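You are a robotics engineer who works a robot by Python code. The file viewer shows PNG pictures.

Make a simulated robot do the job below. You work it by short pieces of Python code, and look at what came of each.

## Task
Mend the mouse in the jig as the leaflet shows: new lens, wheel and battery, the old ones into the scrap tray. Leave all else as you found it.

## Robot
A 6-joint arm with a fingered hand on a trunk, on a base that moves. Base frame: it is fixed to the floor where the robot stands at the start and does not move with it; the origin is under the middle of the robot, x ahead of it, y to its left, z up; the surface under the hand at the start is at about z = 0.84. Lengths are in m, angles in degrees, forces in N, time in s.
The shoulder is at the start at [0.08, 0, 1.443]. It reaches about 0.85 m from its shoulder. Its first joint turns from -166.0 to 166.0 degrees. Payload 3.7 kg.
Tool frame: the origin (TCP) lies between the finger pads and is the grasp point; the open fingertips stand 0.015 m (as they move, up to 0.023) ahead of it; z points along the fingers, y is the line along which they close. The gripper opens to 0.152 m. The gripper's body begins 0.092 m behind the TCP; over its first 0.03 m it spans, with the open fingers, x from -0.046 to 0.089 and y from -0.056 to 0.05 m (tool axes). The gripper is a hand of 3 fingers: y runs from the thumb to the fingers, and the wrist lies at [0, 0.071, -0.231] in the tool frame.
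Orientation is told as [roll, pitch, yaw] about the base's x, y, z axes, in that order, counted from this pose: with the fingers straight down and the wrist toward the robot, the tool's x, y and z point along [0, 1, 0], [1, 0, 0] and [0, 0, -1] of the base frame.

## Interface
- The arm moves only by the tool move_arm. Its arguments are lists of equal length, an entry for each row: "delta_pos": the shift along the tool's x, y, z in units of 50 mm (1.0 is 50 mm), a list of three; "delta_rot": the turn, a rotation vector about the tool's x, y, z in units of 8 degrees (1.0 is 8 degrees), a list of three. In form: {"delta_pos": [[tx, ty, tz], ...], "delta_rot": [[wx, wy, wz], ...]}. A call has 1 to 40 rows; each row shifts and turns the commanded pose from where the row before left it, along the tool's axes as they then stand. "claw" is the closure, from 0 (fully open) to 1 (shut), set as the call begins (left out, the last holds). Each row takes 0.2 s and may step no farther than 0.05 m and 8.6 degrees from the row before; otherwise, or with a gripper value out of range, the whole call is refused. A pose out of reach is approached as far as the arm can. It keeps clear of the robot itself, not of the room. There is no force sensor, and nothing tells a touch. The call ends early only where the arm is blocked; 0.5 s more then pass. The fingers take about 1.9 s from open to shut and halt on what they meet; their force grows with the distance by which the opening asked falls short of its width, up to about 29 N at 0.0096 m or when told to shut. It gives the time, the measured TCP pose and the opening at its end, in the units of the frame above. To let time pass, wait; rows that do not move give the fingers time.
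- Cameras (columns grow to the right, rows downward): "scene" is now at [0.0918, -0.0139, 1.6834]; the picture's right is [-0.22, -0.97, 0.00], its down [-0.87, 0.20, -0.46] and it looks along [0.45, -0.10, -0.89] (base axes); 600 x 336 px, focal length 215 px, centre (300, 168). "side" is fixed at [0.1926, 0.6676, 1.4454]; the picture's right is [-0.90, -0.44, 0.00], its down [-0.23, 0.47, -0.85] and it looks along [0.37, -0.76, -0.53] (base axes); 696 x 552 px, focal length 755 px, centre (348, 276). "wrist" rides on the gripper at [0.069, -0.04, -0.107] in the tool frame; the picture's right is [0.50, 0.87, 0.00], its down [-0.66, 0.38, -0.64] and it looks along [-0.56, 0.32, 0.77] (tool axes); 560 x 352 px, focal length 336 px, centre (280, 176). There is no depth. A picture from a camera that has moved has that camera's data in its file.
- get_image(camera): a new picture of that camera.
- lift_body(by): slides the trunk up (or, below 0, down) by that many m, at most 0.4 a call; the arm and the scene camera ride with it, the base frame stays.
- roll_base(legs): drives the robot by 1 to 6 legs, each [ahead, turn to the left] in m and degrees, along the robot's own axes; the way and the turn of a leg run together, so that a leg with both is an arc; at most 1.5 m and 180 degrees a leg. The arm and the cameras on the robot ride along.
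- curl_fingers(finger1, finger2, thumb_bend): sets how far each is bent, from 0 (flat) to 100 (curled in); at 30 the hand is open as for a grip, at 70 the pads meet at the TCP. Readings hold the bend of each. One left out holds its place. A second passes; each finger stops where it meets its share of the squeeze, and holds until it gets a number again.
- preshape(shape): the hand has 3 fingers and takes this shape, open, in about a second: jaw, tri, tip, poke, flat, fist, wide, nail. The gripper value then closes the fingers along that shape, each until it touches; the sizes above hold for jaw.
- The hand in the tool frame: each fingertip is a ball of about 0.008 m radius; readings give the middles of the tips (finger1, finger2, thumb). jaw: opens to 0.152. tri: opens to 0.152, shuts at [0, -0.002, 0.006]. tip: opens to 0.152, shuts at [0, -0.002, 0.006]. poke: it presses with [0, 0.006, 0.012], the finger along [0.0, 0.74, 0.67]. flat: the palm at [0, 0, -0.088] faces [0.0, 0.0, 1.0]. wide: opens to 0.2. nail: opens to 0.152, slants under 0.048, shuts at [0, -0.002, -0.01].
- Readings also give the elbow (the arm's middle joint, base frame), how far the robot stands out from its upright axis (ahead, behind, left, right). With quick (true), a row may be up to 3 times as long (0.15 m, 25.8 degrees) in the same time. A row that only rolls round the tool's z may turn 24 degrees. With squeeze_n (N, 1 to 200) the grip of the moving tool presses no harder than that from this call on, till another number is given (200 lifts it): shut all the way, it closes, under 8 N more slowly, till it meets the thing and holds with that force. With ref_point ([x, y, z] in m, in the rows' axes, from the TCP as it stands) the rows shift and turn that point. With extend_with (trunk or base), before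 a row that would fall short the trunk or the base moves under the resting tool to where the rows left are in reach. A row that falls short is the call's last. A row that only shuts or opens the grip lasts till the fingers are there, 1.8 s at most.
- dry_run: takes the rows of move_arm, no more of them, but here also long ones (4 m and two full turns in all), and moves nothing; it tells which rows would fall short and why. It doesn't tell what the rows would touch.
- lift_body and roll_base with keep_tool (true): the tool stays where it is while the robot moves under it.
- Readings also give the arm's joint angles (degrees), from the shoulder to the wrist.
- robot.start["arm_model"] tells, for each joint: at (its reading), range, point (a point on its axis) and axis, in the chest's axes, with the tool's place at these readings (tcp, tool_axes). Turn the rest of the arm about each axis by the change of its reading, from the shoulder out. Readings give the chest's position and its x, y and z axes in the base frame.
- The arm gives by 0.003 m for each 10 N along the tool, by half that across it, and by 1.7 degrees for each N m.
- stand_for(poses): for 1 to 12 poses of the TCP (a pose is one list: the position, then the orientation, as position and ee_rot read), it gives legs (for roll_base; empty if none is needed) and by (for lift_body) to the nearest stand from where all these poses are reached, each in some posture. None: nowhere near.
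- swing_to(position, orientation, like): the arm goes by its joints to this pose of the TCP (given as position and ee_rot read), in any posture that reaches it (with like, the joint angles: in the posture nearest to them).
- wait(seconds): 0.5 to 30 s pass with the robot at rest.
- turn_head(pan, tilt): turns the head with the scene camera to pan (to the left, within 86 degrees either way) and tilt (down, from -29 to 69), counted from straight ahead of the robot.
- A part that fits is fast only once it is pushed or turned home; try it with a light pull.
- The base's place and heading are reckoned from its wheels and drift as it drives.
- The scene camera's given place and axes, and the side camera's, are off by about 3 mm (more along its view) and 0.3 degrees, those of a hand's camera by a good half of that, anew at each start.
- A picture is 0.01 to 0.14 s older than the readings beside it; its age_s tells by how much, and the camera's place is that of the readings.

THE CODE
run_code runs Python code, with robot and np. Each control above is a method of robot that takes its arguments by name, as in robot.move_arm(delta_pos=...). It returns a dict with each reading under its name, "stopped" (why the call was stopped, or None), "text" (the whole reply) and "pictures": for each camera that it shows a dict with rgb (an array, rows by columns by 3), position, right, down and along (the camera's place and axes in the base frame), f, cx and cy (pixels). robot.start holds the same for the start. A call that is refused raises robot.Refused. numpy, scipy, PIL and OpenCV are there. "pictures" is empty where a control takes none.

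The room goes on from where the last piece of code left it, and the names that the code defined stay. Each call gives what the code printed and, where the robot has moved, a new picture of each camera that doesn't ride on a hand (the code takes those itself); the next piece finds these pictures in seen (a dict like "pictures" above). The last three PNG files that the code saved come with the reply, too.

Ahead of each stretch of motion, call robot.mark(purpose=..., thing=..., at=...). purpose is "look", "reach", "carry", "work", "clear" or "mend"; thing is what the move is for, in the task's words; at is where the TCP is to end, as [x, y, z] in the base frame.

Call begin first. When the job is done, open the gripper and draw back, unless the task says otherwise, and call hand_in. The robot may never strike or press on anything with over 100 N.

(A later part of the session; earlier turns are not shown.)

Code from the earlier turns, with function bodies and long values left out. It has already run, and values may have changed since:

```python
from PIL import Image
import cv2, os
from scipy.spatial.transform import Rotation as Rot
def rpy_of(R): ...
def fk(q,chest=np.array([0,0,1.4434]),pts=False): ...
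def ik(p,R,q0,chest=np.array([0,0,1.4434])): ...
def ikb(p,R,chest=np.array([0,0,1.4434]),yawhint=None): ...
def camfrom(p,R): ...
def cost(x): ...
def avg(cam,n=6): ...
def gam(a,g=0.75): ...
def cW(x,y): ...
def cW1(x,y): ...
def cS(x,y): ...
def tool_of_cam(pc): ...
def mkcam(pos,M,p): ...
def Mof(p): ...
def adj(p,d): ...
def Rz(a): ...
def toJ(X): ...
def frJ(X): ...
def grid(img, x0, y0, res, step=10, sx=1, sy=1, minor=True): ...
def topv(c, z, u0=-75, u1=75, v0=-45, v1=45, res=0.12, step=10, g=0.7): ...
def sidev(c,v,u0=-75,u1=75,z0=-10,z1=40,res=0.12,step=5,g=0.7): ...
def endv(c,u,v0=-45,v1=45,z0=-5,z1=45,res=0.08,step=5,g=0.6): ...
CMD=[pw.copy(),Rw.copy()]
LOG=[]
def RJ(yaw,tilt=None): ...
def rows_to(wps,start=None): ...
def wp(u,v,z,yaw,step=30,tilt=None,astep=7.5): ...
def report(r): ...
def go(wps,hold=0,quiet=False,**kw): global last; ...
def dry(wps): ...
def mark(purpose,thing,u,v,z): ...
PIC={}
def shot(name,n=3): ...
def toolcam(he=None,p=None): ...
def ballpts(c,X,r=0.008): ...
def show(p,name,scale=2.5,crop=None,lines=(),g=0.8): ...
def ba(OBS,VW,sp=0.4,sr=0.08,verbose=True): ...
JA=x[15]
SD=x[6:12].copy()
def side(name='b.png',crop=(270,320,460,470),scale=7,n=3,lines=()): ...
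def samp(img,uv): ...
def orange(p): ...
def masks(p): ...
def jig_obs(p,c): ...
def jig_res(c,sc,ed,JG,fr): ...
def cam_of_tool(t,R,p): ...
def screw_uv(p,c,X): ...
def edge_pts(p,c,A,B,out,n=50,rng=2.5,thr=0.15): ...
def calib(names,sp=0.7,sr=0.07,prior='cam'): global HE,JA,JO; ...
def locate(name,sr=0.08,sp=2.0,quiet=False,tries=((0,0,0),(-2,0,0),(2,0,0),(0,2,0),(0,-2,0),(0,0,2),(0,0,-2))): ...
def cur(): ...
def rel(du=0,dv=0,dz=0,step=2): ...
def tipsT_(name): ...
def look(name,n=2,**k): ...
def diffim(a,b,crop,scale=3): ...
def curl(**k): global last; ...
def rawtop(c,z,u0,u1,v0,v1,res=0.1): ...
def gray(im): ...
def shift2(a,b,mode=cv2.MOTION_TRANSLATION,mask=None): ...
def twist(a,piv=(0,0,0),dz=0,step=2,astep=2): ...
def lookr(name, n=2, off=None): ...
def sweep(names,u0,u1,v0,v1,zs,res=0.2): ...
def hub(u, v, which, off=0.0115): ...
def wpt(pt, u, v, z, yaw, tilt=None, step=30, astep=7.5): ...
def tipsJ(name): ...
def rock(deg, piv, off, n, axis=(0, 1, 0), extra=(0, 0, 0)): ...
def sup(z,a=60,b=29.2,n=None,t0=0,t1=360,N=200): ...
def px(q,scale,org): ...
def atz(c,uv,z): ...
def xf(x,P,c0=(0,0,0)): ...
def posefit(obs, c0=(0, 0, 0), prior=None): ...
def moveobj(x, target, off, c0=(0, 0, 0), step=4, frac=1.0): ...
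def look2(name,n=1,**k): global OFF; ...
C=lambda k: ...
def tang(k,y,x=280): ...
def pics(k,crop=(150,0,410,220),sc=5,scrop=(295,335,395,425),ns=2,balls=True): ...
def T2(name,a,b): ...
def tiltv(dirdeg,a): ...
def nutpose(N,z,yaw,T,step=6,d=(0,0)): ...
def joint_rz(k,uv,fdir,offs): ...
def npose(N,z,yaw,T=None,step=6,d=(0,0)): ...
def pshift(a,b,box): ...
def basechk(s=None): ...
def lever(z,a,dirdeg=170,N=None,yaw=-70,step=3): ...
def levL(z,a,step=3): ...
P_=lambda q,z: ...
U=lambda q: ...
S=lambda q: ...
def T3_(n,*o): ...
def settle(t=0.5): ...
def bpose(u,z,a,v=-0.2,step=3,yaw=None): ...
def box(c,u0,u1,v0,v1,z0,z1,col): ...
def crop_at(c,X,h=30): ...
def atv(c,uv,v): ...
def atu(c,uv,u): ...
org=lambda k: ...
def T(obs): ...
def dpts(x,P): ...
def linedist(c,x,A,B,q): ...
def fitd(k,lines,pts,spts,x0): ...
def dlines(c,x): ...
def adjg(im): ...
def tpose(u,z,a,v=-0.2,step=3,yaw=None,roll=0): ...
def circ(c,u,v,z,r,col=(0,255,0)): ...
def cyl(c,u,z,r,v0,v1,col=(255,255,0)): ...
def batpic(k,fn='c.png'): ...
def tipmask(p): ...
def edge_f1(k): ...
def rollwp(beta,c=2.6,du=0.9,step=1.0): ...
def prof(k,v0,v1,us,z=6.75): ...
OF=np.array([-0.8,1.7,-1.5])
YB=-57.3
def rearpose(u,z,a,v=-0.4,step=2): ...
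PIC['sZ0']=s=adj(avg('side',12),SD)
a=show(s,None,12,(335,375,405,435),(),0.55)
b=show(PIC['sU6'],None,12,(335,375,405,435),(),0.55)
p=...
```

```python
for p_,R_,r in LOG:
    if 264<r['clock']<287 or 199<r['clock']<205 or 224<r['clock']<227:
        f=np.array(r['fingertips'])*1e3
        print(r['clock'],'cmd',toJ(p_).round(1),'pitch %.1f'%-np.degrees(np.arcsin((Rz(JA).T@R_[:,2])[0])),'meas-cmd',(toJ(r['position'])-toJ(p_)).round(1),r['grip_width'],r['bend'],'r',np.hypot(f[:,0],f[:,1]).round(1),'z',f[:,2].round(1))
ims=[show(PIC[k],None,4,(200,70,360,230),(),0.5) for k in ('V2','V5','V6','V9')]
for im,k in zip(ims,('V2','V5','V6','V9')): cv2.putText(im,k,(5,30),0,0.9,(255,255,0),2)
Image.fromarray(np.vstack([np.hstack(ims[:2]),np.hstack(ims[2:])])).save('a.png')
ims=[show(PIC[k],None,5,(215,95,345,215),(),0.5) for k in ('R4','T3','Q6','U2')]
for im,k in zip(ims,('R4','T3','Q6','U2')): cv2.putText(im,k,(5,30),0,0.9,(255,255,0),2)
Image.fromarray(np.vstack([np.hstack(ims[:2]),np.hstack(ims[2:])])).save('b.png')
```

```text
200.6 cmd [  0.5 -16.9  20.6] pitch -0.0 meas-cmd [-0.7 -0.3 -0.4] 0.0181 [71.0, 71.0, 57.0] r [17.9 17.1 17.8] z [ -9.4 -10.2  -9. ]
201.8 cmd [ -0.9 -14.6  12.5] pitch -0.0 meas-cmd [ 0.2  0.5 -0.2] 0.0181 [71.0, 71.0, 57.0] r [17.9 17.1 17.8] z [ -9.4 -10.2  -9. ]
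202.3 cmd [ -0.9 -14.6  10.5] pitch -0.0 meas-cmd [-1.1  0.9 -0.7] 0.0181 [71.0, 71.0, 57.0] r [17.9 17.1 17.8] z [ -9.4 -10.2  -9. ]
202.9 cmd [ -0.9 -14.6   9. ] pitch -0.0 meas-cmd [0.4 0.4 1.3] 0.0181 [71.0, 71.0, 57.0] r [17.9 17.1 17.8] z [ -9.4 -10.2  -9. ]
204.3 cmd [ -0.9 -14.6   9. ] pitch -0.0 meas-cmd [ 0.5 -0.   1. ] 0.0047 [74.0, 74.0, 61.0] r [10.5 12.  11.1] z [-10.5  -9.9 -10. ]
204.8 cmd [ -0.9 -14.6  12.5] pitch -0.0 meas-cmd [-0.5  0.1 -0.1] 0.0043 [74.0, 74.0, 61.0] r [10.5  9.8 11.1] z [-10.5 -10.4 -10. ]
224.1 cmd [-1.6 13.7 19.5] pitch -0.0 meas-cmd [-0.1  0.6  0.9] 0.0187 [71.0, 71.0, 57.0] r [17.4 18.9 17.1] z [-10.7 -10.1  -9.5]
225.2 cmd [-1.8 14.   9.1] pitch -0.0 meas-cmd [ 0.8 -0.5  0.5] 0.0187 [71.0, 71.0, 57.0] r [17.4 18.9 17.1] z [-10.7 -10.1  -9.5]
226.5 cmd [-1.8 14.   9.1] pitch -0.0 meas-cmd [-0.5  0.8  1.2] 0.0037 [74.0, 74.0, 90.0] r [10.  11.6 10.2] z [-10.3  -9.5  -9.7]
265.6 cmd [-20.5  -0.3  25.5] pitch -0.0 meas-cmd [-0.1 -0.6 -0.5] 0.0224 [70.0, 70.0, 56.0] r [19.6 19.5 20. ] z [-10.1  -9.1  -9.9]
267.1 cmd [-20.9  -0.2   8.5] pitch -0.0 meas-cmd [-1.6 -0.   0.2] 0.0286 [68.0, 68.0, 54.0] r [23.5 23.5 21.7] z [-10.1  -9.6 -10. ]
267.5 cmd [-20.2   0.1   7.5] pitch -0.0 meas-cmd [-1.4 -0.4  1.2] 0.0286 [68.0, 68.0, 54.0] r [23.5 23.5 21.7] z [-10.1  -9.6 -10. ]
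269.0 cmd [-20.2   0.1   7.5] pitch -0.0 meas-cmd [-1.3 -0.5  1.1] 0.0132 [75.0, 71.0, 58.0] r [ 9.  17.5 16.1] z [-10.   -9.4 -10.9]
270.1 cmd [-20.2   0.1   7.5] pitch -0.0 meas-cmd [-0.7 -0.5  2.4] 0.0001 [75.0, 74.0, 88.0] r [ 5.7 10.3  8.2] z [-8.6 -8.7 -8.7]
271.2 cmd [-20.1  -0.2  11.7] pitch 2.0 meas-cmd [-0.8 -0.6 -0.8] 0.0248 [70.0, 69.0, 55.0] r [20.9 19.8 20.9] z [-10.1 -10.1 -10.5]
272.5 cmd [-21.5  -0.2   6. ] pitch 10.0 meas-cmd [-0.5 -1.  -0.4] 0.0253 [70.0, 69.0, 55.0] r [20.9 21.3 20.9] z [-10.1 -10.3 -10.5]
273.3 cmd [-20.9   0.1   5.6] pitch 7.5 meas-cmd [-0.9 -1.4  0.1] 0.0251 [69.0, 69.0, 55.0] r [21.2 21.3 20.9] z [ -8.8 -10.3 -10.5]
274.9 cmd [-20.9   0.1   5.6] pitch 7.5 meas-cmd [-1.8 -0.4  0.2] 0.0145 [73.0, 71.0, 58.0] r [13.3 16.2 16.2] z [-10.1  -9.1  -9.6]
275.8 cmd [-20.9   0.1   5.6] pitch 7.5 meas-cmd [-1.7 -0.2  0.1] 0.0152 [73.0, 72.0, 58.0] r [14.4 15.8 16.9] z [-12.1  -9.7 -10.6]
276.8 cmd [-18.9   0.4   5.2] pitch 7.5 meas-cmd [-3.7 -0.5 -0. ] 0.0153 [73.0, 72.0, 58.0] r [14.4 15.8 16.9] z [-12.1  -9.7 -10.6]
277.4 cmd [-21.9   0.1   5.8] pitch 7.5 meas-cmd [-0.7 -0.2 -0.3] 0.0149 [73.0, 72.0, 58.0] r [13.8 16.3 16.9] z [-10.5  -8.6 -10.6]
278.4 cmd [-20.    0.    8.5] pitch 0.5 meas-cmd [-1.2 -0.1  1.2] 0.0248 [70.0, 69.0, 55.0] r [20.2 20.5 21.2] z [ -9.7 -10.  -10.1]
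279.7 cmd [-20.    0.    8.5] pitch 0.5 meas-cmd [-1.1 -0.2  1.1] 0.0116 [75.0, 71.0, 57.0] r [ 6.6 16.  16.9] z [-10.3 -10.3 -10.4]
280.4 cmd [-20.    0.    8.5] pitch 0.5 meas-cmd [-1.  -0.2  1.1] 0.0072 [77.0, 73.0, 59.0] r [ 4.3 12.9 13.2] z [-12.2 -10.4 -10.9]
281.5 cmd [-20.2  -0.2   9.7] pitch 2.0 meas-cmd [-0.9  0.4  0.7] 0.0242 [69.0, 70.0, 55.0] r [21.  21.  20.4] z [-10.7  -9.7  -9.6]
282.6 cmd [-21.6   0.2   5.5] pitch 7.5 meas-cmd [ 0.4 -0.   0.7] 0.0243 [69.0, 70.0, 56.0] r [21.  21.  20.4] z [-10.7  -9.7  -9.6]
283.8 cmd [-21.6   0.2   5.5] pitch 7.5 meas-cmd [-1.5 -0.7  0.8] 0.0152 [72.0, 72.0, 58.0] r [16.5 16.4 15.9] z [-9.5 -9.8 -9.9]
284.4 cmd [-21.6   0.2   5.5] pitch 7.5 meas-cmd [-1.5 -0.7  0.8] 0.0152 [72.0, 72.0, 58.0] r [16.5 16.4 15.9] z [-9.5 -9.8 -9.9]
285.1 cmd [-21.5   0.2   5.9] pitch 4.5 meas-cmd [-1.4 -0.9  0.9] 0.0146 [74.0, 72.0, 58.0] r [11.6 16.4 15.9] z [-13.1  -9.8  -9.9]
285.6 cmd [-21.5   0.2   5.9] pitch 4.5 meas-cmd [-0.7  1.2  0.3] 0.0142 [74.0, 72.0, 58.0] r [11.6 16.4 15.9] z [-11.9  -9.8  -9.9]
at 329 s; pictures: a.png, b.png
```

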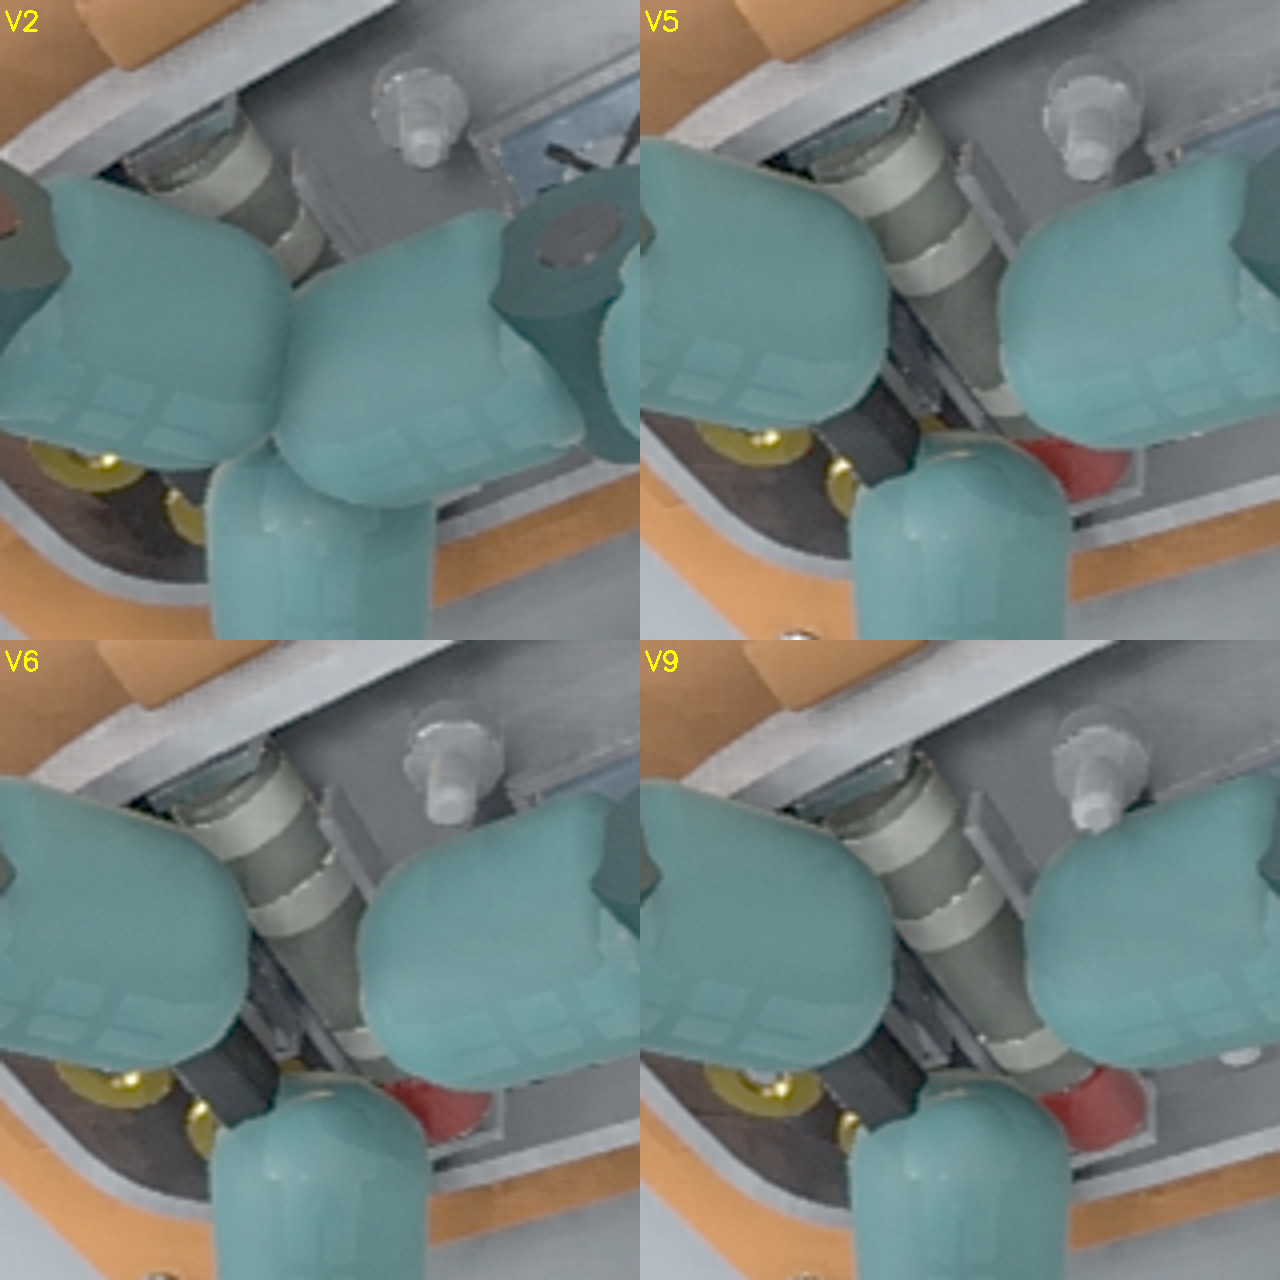

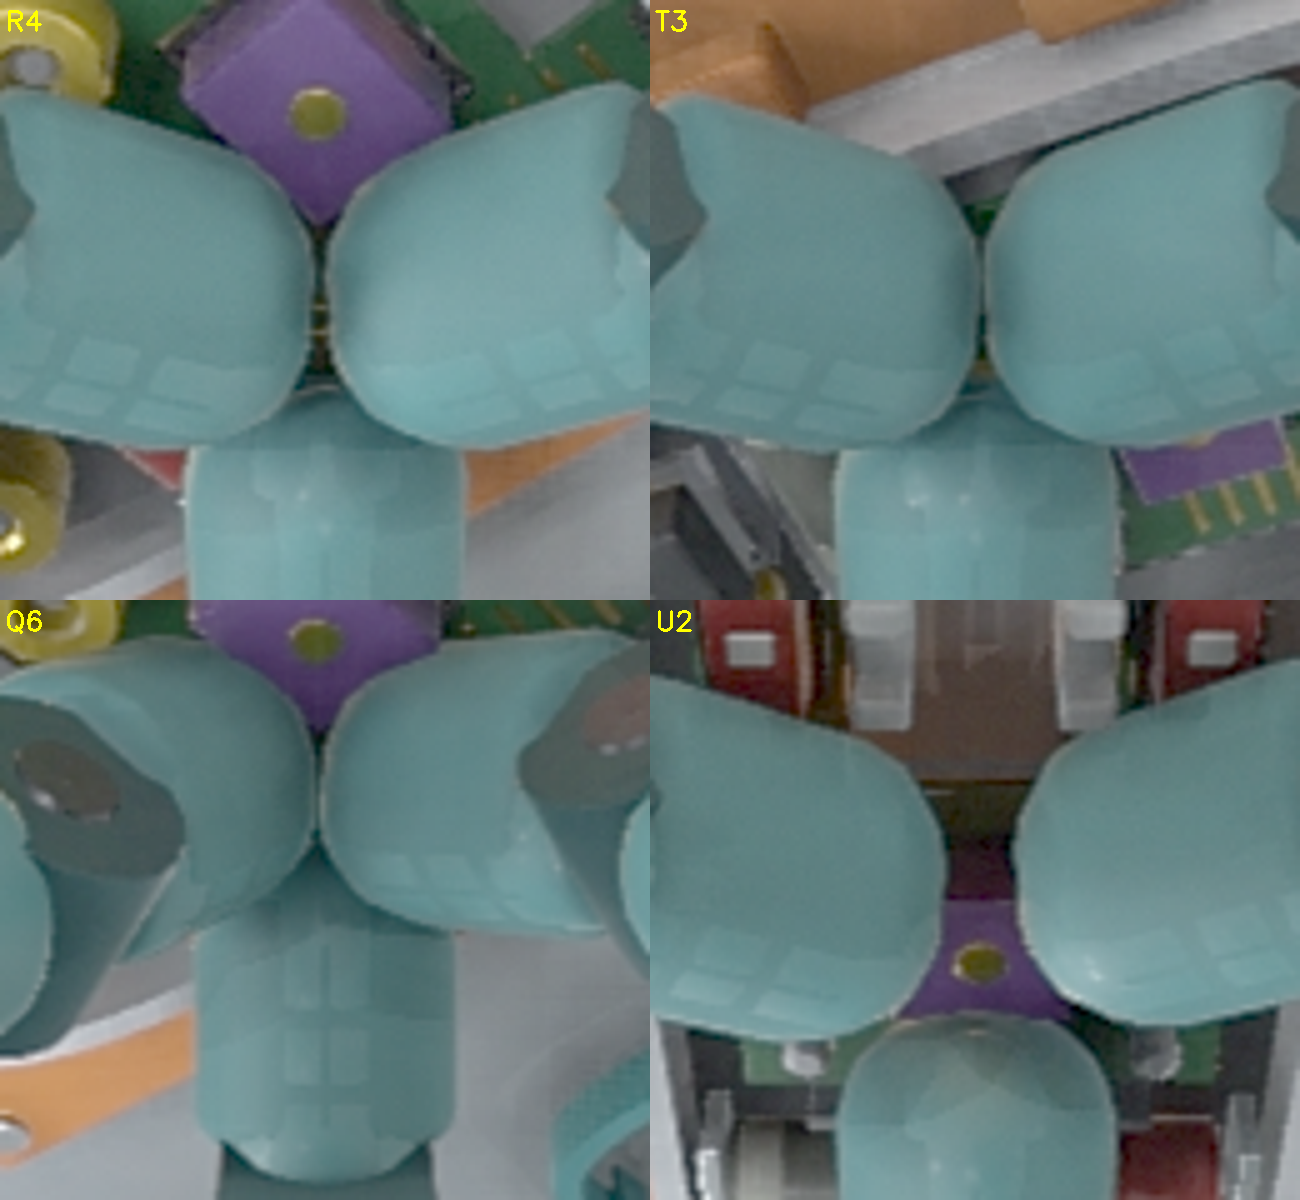

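```python
import json
print(json.dumps(robot.start['arm_model']))
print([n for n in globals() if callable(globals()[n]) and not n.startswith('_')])
Image.fromarray(np.vstack([topv(C('Z0'),11.2,-75,75,-48,48,0.14,10,0.6),topv(C('M4'),11.2,-75,75,-48,48,0.14,10,0.6)])).save('a.png')
Image.fromarray(np.vstack([topv(C('Z0'),3.5,-75,75,-48,48,0.14,10,0.6),topv(C('M4'),3.5,-75,75,-48,48,0.14,10,0.6)])).save('b.png')
sc=avg('scene',6);PIC['cZ0']=sc
show(sc,'c.png',6,(220,90,400,230),(),0.8)
```

```text
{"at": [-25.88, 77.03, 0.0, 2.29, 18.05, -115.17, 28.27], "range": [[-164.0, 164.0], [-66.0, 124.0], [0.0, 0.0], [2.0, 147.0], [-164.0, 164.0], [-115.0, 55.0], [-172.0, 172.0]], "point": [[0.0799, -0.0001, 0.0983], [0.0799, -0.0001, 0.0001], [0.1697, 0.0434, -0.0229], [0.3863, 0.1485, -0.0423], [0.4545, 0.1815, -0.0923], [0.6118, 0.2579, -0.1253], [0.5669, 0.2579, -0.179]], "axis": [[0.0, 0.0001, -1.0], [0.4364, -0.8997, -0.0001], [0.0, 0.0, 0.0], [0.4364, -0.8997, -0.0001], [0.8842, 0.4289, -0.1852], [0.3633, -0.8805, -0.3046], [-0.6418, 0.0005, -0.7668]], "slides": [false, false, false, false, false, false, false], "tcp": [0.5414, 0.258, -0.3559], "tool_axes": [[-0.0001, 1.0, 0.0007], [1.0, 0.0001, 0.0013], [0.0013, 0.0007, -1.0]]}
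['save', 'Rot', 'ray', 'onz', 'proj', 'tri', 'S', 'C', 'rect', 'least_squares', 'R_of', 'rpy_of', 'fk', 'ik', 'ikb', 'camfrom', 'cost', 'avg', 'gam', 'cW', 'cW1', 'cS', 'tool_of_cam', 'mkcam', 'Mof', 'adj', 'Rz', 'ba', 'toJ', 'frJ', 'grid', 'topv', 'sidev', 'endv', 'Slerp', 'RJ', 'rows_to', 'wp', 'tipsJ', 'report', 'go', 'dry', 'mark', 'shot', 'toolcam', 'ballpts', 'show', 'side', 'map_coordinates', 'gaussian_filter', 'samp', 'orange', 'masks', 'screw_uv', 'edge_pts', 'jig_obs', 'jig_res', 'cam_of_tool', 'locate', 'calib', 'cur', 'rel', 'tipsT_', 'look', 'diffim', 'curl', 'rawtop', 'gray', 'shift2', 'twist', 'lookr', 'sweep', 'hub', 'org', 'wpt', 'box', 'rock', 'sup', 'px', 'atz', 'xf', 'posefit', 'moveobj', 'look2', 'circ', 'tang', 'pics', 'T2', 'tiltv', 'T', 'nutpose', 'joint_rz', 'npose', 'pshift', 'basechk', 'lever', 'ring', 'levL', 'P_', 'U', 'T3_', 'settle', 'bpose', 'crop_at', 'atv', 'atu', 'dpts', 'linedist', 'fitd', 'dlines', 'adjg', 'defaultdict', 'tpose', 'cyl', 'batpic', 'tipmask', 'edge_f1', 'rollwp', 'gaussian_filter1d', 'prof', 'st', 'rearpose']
at 329 s; pictures: a.png, b.png, c.png
```

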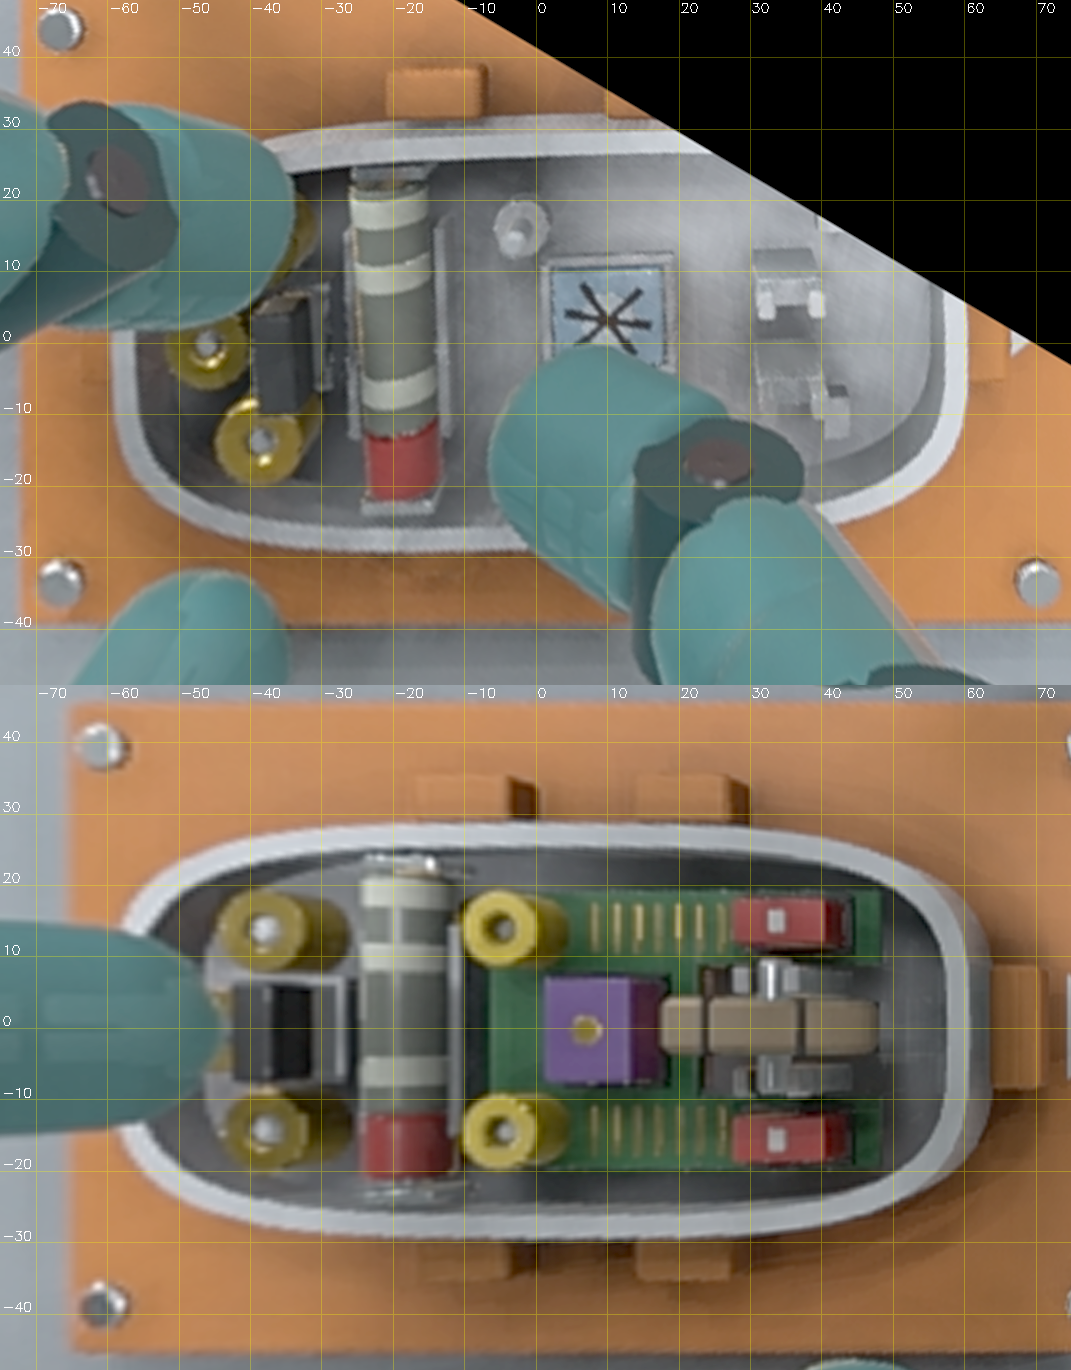

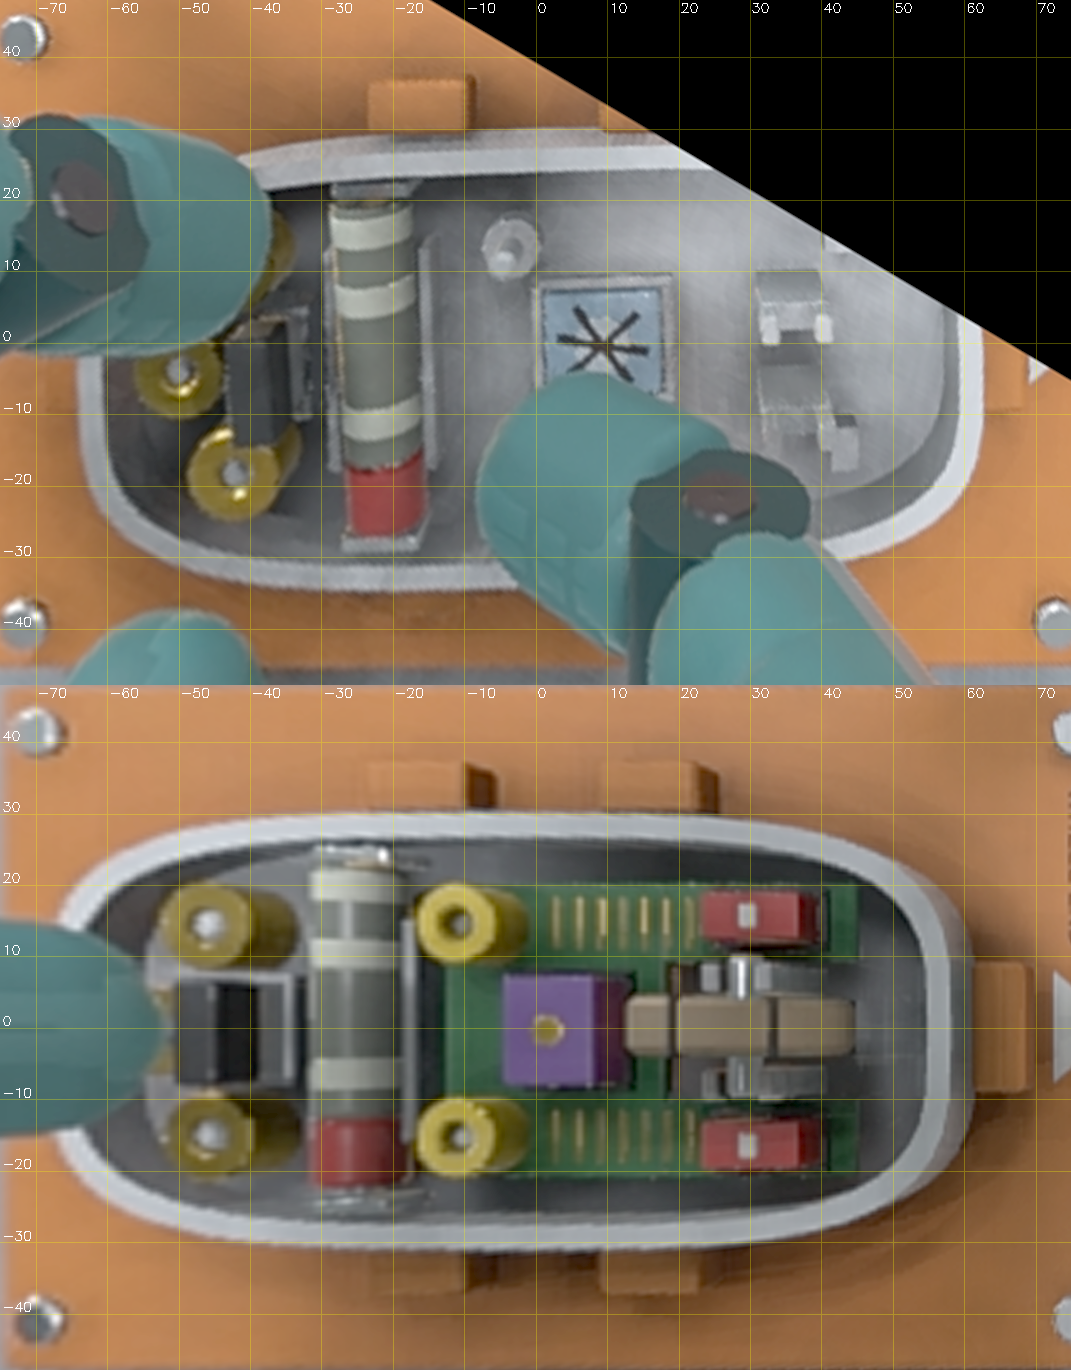

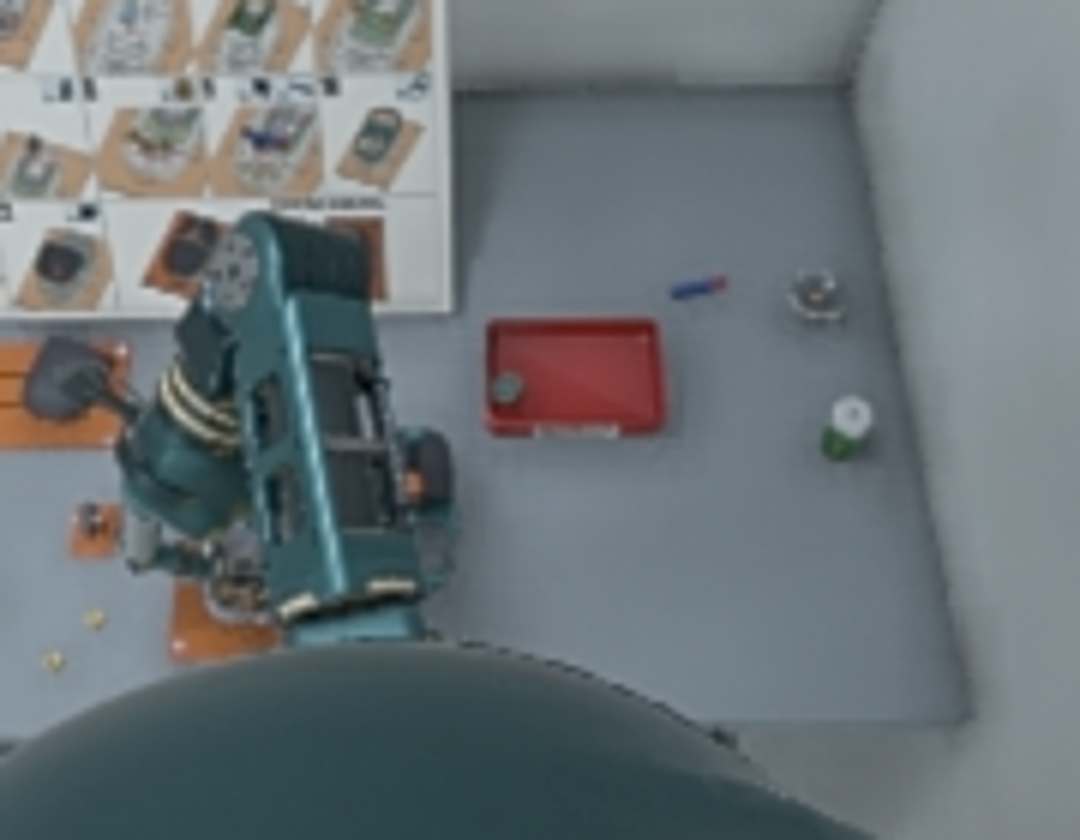

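```python
sc=PIC['cZ0']
for nm,q,z in [('bottle foot',(838,450),-9.8),('bowl',(816,300),0),('tray NL',(487,432),16),('tray FL',(487,320),16),('tray FR',(660,318),16),('tray NR',(667,430),16),('batt',(700,288),-5),('corner',(968,722),-9.8),('back',(850,90),-9.8),('wheel',(508,388),-2)]:
    print(nm,atz(sc,px(q,6,(220,90)),z).round(0))
def pourpose(a,yaw=-90,u=143.5,v=-250,z=105,step=40,astep=7.5):
    return wp(u,v,z,yaw,step=step,tilt=np.array([0,-a,0.]),astep=astep)
for yaw in (-90,-150,-30):
    w=[wp(0,-10,40,yaw,astep=8),wp(0,-10,14,yaw),wp(0,-10,70,yaw),pourpose(50,yaw,110,-230,120),pourpose(96,yaw)]
    print(yaw);dry(w)
```

```text
bottle foot [  70. -418.  -10.]
bowl [ 194. -417.    0.]
tray NL [  76. -164.   16.]
tray FL [ 170. -167.   16.]
tray FR [ 169. -294.   16.]
tray NR [  75. -291.   16.]
batt [ 210. -331.   -5.]
corner [-132. -473.  -10.]
back [ 412. -478.  -10.]
wheel [ 122. -181.   -2.]
-90
21 rows: every row is in reach
fingertips at the last pose, as now bent (base frame): [[0.568, -0.226, 0.977], [0.573, -0.227, 0.931], [0.579, -0.188, 0.954]]
-150
29 rows: would fall short: row 29 (row 29: the arm is stretched; short by 0.006 m and 7.0 degrees; the last pose is in reach with the trunk moved by -0.1 m; with extend_with the robot looks for a place from which the rows are in reach)
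fingertips at the last pose, as now bent (base frame): [[0.568, -0.24, 0.955], [0.578, -0.202, 0.932], [0.573, -0.201, 0.978]]
-30
21 rows: would fall short: row 2, 3, 4, 7, 8 (row 2: joint 5 at its end (1 is at the shoulder); short by 0.003 m and 4.0 degrees; another posture of the arm reaches the last pose; with extend_with the robot looks for a place from which the rows are in reach)
fingertips at the last pose, as now bent (base frame): [[0.574, -0.2, 0.977], [0.568, -0.24, 0.954], [0.579, -0.201, 0.931]]
at 329 s; pictures: scene, side
```

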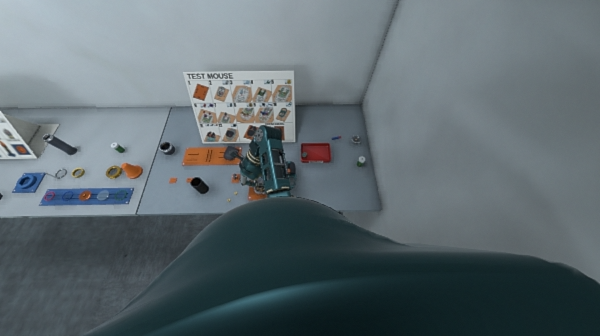

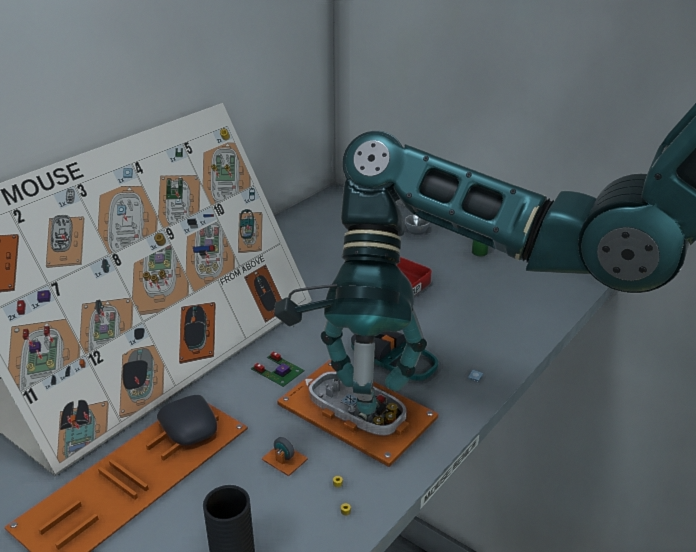

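```python
PTIP=(0,0,6.0)
PT=np.array(robot.start['arm_model']['point'])
def tpose(u,z,a,v=-0.2,step=3,yaw=None,roll=0): 
    return wpt(PTIP,u-OF[0],v-OF[1],z-OF[2],YB if yaw is None else yaw,tiltv(180,a)+tiltv(90,roll),step=step,astep=4)
r=LOG[-1][2];chest=np.array(r['chest position']);q=np.array(r['joint angles'])
print(toJ(fk(q,chest)[0]).round(1),toJ(r['position']).round(1))
def simul(w,q=None,chest=None):
    r=LOG[-1][2]
    q=np.array(r['joint angles']) if q is None else q;chest=np.array(r['chest position']) if chest is None else chest
    dp,dr,_,_=rows_to(w);p,R=CMD[0].copy(),CMD[1].copy()
    for a,b in zip(dp,dr):
        p=p+R@np.array(a)*0.05;R=R@Rot.from_rotvec(np.radians(np.array(b)*8)).as_matrix()
        q,e=ik(p,R,q,chest);_,_,P=fk(q,chest,True)
        print(toJ(p).round(0),'tilt %.0f'%np.degrees(np.arccos(-R[2,2])),q.round(0)[[0,1,3,4,5,6]],'e%.2f'%e,'elbow',toJ(P[3]).round(0),'wrist',toJ(P[5]).round(0))
w=[wp(0,-10,40,-90,astep=8),wp(0,-10,14,-90),wp(0,-10,70,-90),pourpose(50,-90,110,-230,120),pourpose(98,-90)]
simul(w)
```

```text
[-18.8  -0.4  43.5] [-19.2  -1.4  43.3]
[-14.  -4.  43.] tilt 2 [   2.   18.   83.   41. -107.   89.] e0.00 elbow [-242. -116.  259.] wrist [ 18. -70. 273.]
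[-10.  -6.  42.] tilt 1 [   2.   17.   84.   41. -102.   94.] e0.00 elbow [-248. -118.  257.] wrist [ 12. -75. 272.]
[-5. -8. 41.] tilt 1 [  3.  15.  86.  41. -98.  99.] e0.00 elbow [-254. -120.  254.] wrist [  6. -78. 271.]
[ -0. -10.  40.] tilt 0 [  3.  14.  87.  40. -93. 104.] e0.00 elbow [-260. -121.  252.] wrist [ -0. -81. 271.]
[ -0. -10.  14.] tilt 0 [  3.  14.  82.  39. -89. 101.] e0.00 elbow [-261. -121.  252.] wrist [ -0. -81. 245.]
[ -0. -10.  42.] tilt 0 [  3.  14.  88.  40. -94. 105.] e0.00 elbow [-260. -121.  252.] wrist [ -0. -81. 273.]
[ -0. -10.  70.] tilt 0 [  3.  15.  93.  40. -98. 108.] e0.00 elbow [-257. -121.  253.] wrist [ -0. -81. 301.]
[ 16. -41.  77.] tilt 7 [  7.  12.  98.  40. -97. 102.] e0.00 elbow [-270. -131.  248.] wrist [ -13. -112.  306.]
[ 31. -73.  84.] tilt 14 [ 12.  10. 101.  40. -96.  94.] e0.00 elbow [-282. -141.  244.] wrist [ -25. -144.  308.]
[  47. -104.   91.] tilt 21 [ 18.   9. 103.  42. -94.  86.] e0.00 elbow [-292. -148.  242.] wrist [ -37. -175.  306.]
[  63. -136.   99.] tilt 29 [ 23.   8. 103.  45. -91.  77.] e0.00 elbow [-299. -155.  240.] wrist [ -47. -206.  301.]
[  79. -167.  106.] tilt 36 [ 29.   7. 102.  48. -89.  68.] e0.00 elbow [-303. -162.  240.] wrist [ -56. -238.  293.]
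[  94. -199.  113.] tilt 43 [ 34.   8.  99.  53. -86.  58.] e0.00 elbow [-303. -170.  240.] wrist [ -62. -269.  282.]
[ 110. -230.  120.] tilt 50 [ 39.   9.  94.  58. -84.  47.] e0.00 elbow [-300. -180.  242.] wrist [ -67. -301.  268.]
[ 115. -233.  118.] tilt 57 [ 40.   7.  91.  63. -79.  38.] e0.00 elbow [-310. -176.  239.] wrist [ -78. -304.  244.]
[ 120. -236.  116.] tilt 64 [ 42.   6.  87.  69. -75.  27.] e0.00 elbow [-315. -175.  238.] wrist [ -87. -306.  218.]
[ 124. -239.  114.] tilt 71 [ 43.   6.  81.  75. -72.  14.] e0.00 elbow [-316. -176.  238.] wrist [ -93. -309.  190.]
[ 129. -241.  111.] tilt 77 [ 43.   7.  73.  83. -71.   1.] e0.00 elbow [-311. -180.  240.] wrist [ -96. -312.  162.]
[ 134. -244.  109.] tilt 84 [ 44.  10.  63.  91. -72. -13.] e0.00 elbow [-299. -188.  243.] wrist [ -95. -315.  132.]
[ 139. -247.  107.] tilt 91 [ 44.  14.  49.  99. -74. -29.] e0.00 elbow [-276. -202.  252.] wrist [ -92. -318.  103.]
[ 143. -250.  105.] tilt 98 [ 43.  29.  13. 107. -83. -55.] e0.03 elbow [-212. -242.  291.] wrist [ -85. -321.   73.]
at 329 s; pictures: none, as the robot has not moved
```

```python
ch=np.array(LOG[-1][2]['chest position'])-[0,0,0.08]
w=[wp(0,-10,40,-90,astep=8),wp(0,-10,14,-90),wp(0,-10,70,-90),pourpose(50,-90,110,-225,120),pourpose(100,-90,v=-245)]
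simul(w,chest=ch)
# outer outline of the base from the top view M4 (z=11.2): superellipse fit by eye
pts=np.array([[0,29.0],[-20,28.5],[-30,27.6],[-40,25.8],[-50,22.0],[20,28.6],[30,27.7],[40,25.7],[50,21.6],[57,14]])
for n in (2.6,2.8,3.0,3.2,3.5):
    print(n,np.round(29.2*(1-np.abs(pts[:,0]/60)**n)**(1/n)-pts[:,1],1))
```

```text
[-14.  -4.  43.] tilt 2 [   1.   19.   97.   45. -115.  101.] e1.31 elbow [-235. -114.  182.] wrist [ 11. -69. 266.]
[-10.  -6.  42.] tilt 1 [   2.   19.   98.   45. -114.  106.] e0.00 elbow [-233. -116.  183.] wrist [ 12. -75. 272.]
[-5. -8. 41.] tilt 1 [   3.   18.  100.   43. -110.  110.] e0.00 elbow [-239. -117.  181.] wrist [  6. -78. 271.]
[ -0. -10.  40.] tilt 0 [   3.   17.  101.   41. -106.  115.] e0.00 elbow [-244. -119.  178.] wrist [ -0. -81. 271.]
[ -0. -10.  14.] tilt 0 [   3.   16.   97.   40. -102.  112.] e0.00 elbow [-252. -120.  175.] wrist [ -0. -81. 245.]
[ -0. -10.  42.] tilt 0 [   3.   17.  101.   41. -106.  115.] e0.00 elbow [-244. -119.  178.] wrist [ -0. -81. 273.]
[ -0. -10.  70.] tilt 0 [   3.   19.  105.   43. -110.  119.] e0.00 elbow [-234. -117.  183.] wrist [ -0. -81. 301.]
[ 16. -41.  77.] tilt 7 [   7.   17.  109.   42. -110.  113.] e0.00 elbow [-243. -129.  178.] wrist [ -13. -111.  306.]
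[ 31. -71.  84.] tilt 14 [  12.   15.  113.   43. -108.  106.] e0.00 elbow [-253. -140.  174.] wrist [ -25. -142.  308.]
[  47. -102.   91.] tilt 21 [  17.   14.  115.   44. -106.   98.] e0.00 elbow [-263. -151.  171.] wrist [ -37. -173.  306.]
[  63. -133.   99.] tilt 29 [  23.   12.  115.   46. -103.   90.] e0.00 elbow [-271. -160.  168.] wrist [ -47. -204.  301.]
[  79. -164.  106.] tilt 36 [  28.   12.  115.   49. -100.   81.] e0.00 elbow [-278. -169.  167.] wrist [ -56. -234.  293.]
[  94. -194.  113.] tilt 43 [ 33.  11. 112.  53. -96.  72.] e0.00 elbow [-283. -177.  166.] wrist [ -62. -265.  282.]
[ 110. -225.  120.] tilt 50 [ 38.  12. 108.  57. -93.  62.] e0.00 elbow [-284. -186.  167.] wrist [ -67. -296.  268.]
[ 115. -228.  118.] tilt 57 [ 40.   9. 107.  61. -87.  53.] e0.00 elbow [-300. -180.  162.] wrist [ -79. -299.  243.]
[ 120. -231.  116.] tilt 64 [ 41.   7. 104.  65. -81.  42.] e0.00 elbow [-313. -175.  159.] wrist [ -88. -301.  216.]
[ 124. -234.  114.] tilt 71 [ 42.   5.  99.  71. -76.  31.] e0.00 elbow [-321. -172.  157.] wrist [ -94. -304.  187.]
[ 129. -236.  111.] tilt 79 [ 43.   5.  93.  78. -73.  18.] e0.00 elbow [-323. -172.  156.] wrist [ -97. -307.  157.]
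[ 134. -239.  109.] tilt 86 [ 43.   5.  86.  86. -71.   5.] e0.00 elbow [-320. -174.  157.] wrist [ -96. -310.  127.]
[ 139. -242.  107.] tilt 93 [ 43.   7.  76.  94. -72.  -9.] e0.00 elbow [-310. -180.  160.] wrist [ -91. -313.   96.]
[ 143. -245.  105.] tilt 100 [ 43.  11.  65. 103. -74. -24.] e0.00 elbow [-293. -190.  165.] wrist [ -83. -316.   65.]
2.6 [ 0.2  0.  -0.4 -1.  -1.9 -0.1 -0.5 -0.9 -1.5 -0.9]
2.8 [ 0.2  0.2  0.  -0.4 -1.   0.1 -0.1 -0.3 -0.6  0.2]
3.0 [ 0.2  0.3  0.3  0.2 -0.1  0.2  0.2  0.3  0.3  1.3]
3.2 [0.2 0.4 0.6 0.6 0.6 0.3 0.5 0.7 1.  2.2]
3.5 [0.2 0.5 0.8 1.2 1.6 0.4 0.7 1.3 2.  3.4]
at 329 s; pictures: none, as the robot has not moved
```

```python
tt=np.linspace(0,2*np.pi,4000)
OUT=np.stack([60*np.sign(np.cos(tt))*np.abs(np.cos(tt))**(2/3),29.1*np.sign(np.sin(tt))*np.abs(np.sin(tt))**(2/3)],1)
def rtouch(c0,d,R=8):
    for r_ in np.arange(70,20,-0.05):
        P=np.array(c0)+r_*np.array([np.cos(np.radians(d)),np.sin(np.radians(d))]);dd=np.linalg.norm(OUT-P,axis=1)
        if dd.min()<R: 
            n=P-OUT[dd.argmin()];return round(r_,1),P.round(1),round(np.degrees(np.arctan2(n[1],n[0])))
for v0 in (-9,-10,-11): print(v0,[rtouch((0,v0),d) for d in (90,-30,210)])
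mark('reach','mouse base',0,-10,14.5)
OF=np.array([-1.0,1.8,-1.3])
YG=-89.0
def gpose(z,du=0,dv=0,step=10,astep=7.5): return wp(0.0+du-OF[0],-9.9+dv-OF[1],z-OF[2],YG,step=step,astep=astep)
r=go([gpose(36,step=8,astep=6),gpose(29)],hold=1,claw=0.37,squeeze_n=12)
r=settle(0.5)
p=look2('AA0',4)
pics('AA0',crop=(0,0,560,352),sc=2.4,scrop=(265,300,435,455))
```

```text
-9 [(np.float64(46.1), array([ 0. , 37.1]), 88), (np.float64(49.0), array([ 42.4, -33.5]), -74), (np.float64(49.0), array([-42.4, -33.5]), -105)]
-10 [(np.float64(47.1), array([ 0. , 37.1]), 88), (np.float64(47.6), array([ 41.2, -33.8]), -76), (np.float64(47.6), array([-41.2, -33.8]), -105)]
-11 [(np.float64(48.1), array([ 0. , 37.1]), 88), (np.float64(46.3), array([ 40.1, -34.1]), -76), (np.float64(46.3), array([-40.1, -34.1]), -103)]
t 330.8 stop None | cmdJ [  1.  -11.7  30.3] measJ [  2.1 -10.9  29.7] rot err [0.2 0.  0.1] 
  grip 0.0943 tip bend [45.0, 45.0, 45.0] tip r [55.5 56.1 56.6] tip z [6.  6.4 6.2] 
  q [3.2, 14.7, 0.0, 84.7, 39.8, -92.4, 101.8] chest [0.0002, -0.0001, 1.4238]
t 331.3 stop None | cmdJ [  1.  -11.7  30.3] measJ [  1.7 -10.8  29.9] rot err [0.2 0.  0.2] 
  grip 0.0943 tip bend [45.0, 45.0, 45.0] tip r [55.5 56.1 56.6] tip z [6.  6.4 6.2] 
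  q [3.1, 14.7, 0.0, 84.8, 39.8, -92.4, 101.8] chest [-0.0001, -0.0002, 1.4238]
AA0 cmd [  1.  -11.7  30.3] true [  0.28 -10.03  29.19] true-cmd [-0.72  1.67 -1.11] rot [ 0.08 -0.03  0.01] n 1 90 rms 0.23
[[48.5, -37.5, 23.2], [-47.3, -39.7, 22.7], [-0.7, 46.6, 23.1]]
[[48.5, -37.5, 23.2], [-47.3, -39.7, 22.7], [-0.7, 46.6, 23.1]]
at 331 s; pictures: scene, side, a.png, b.png
```

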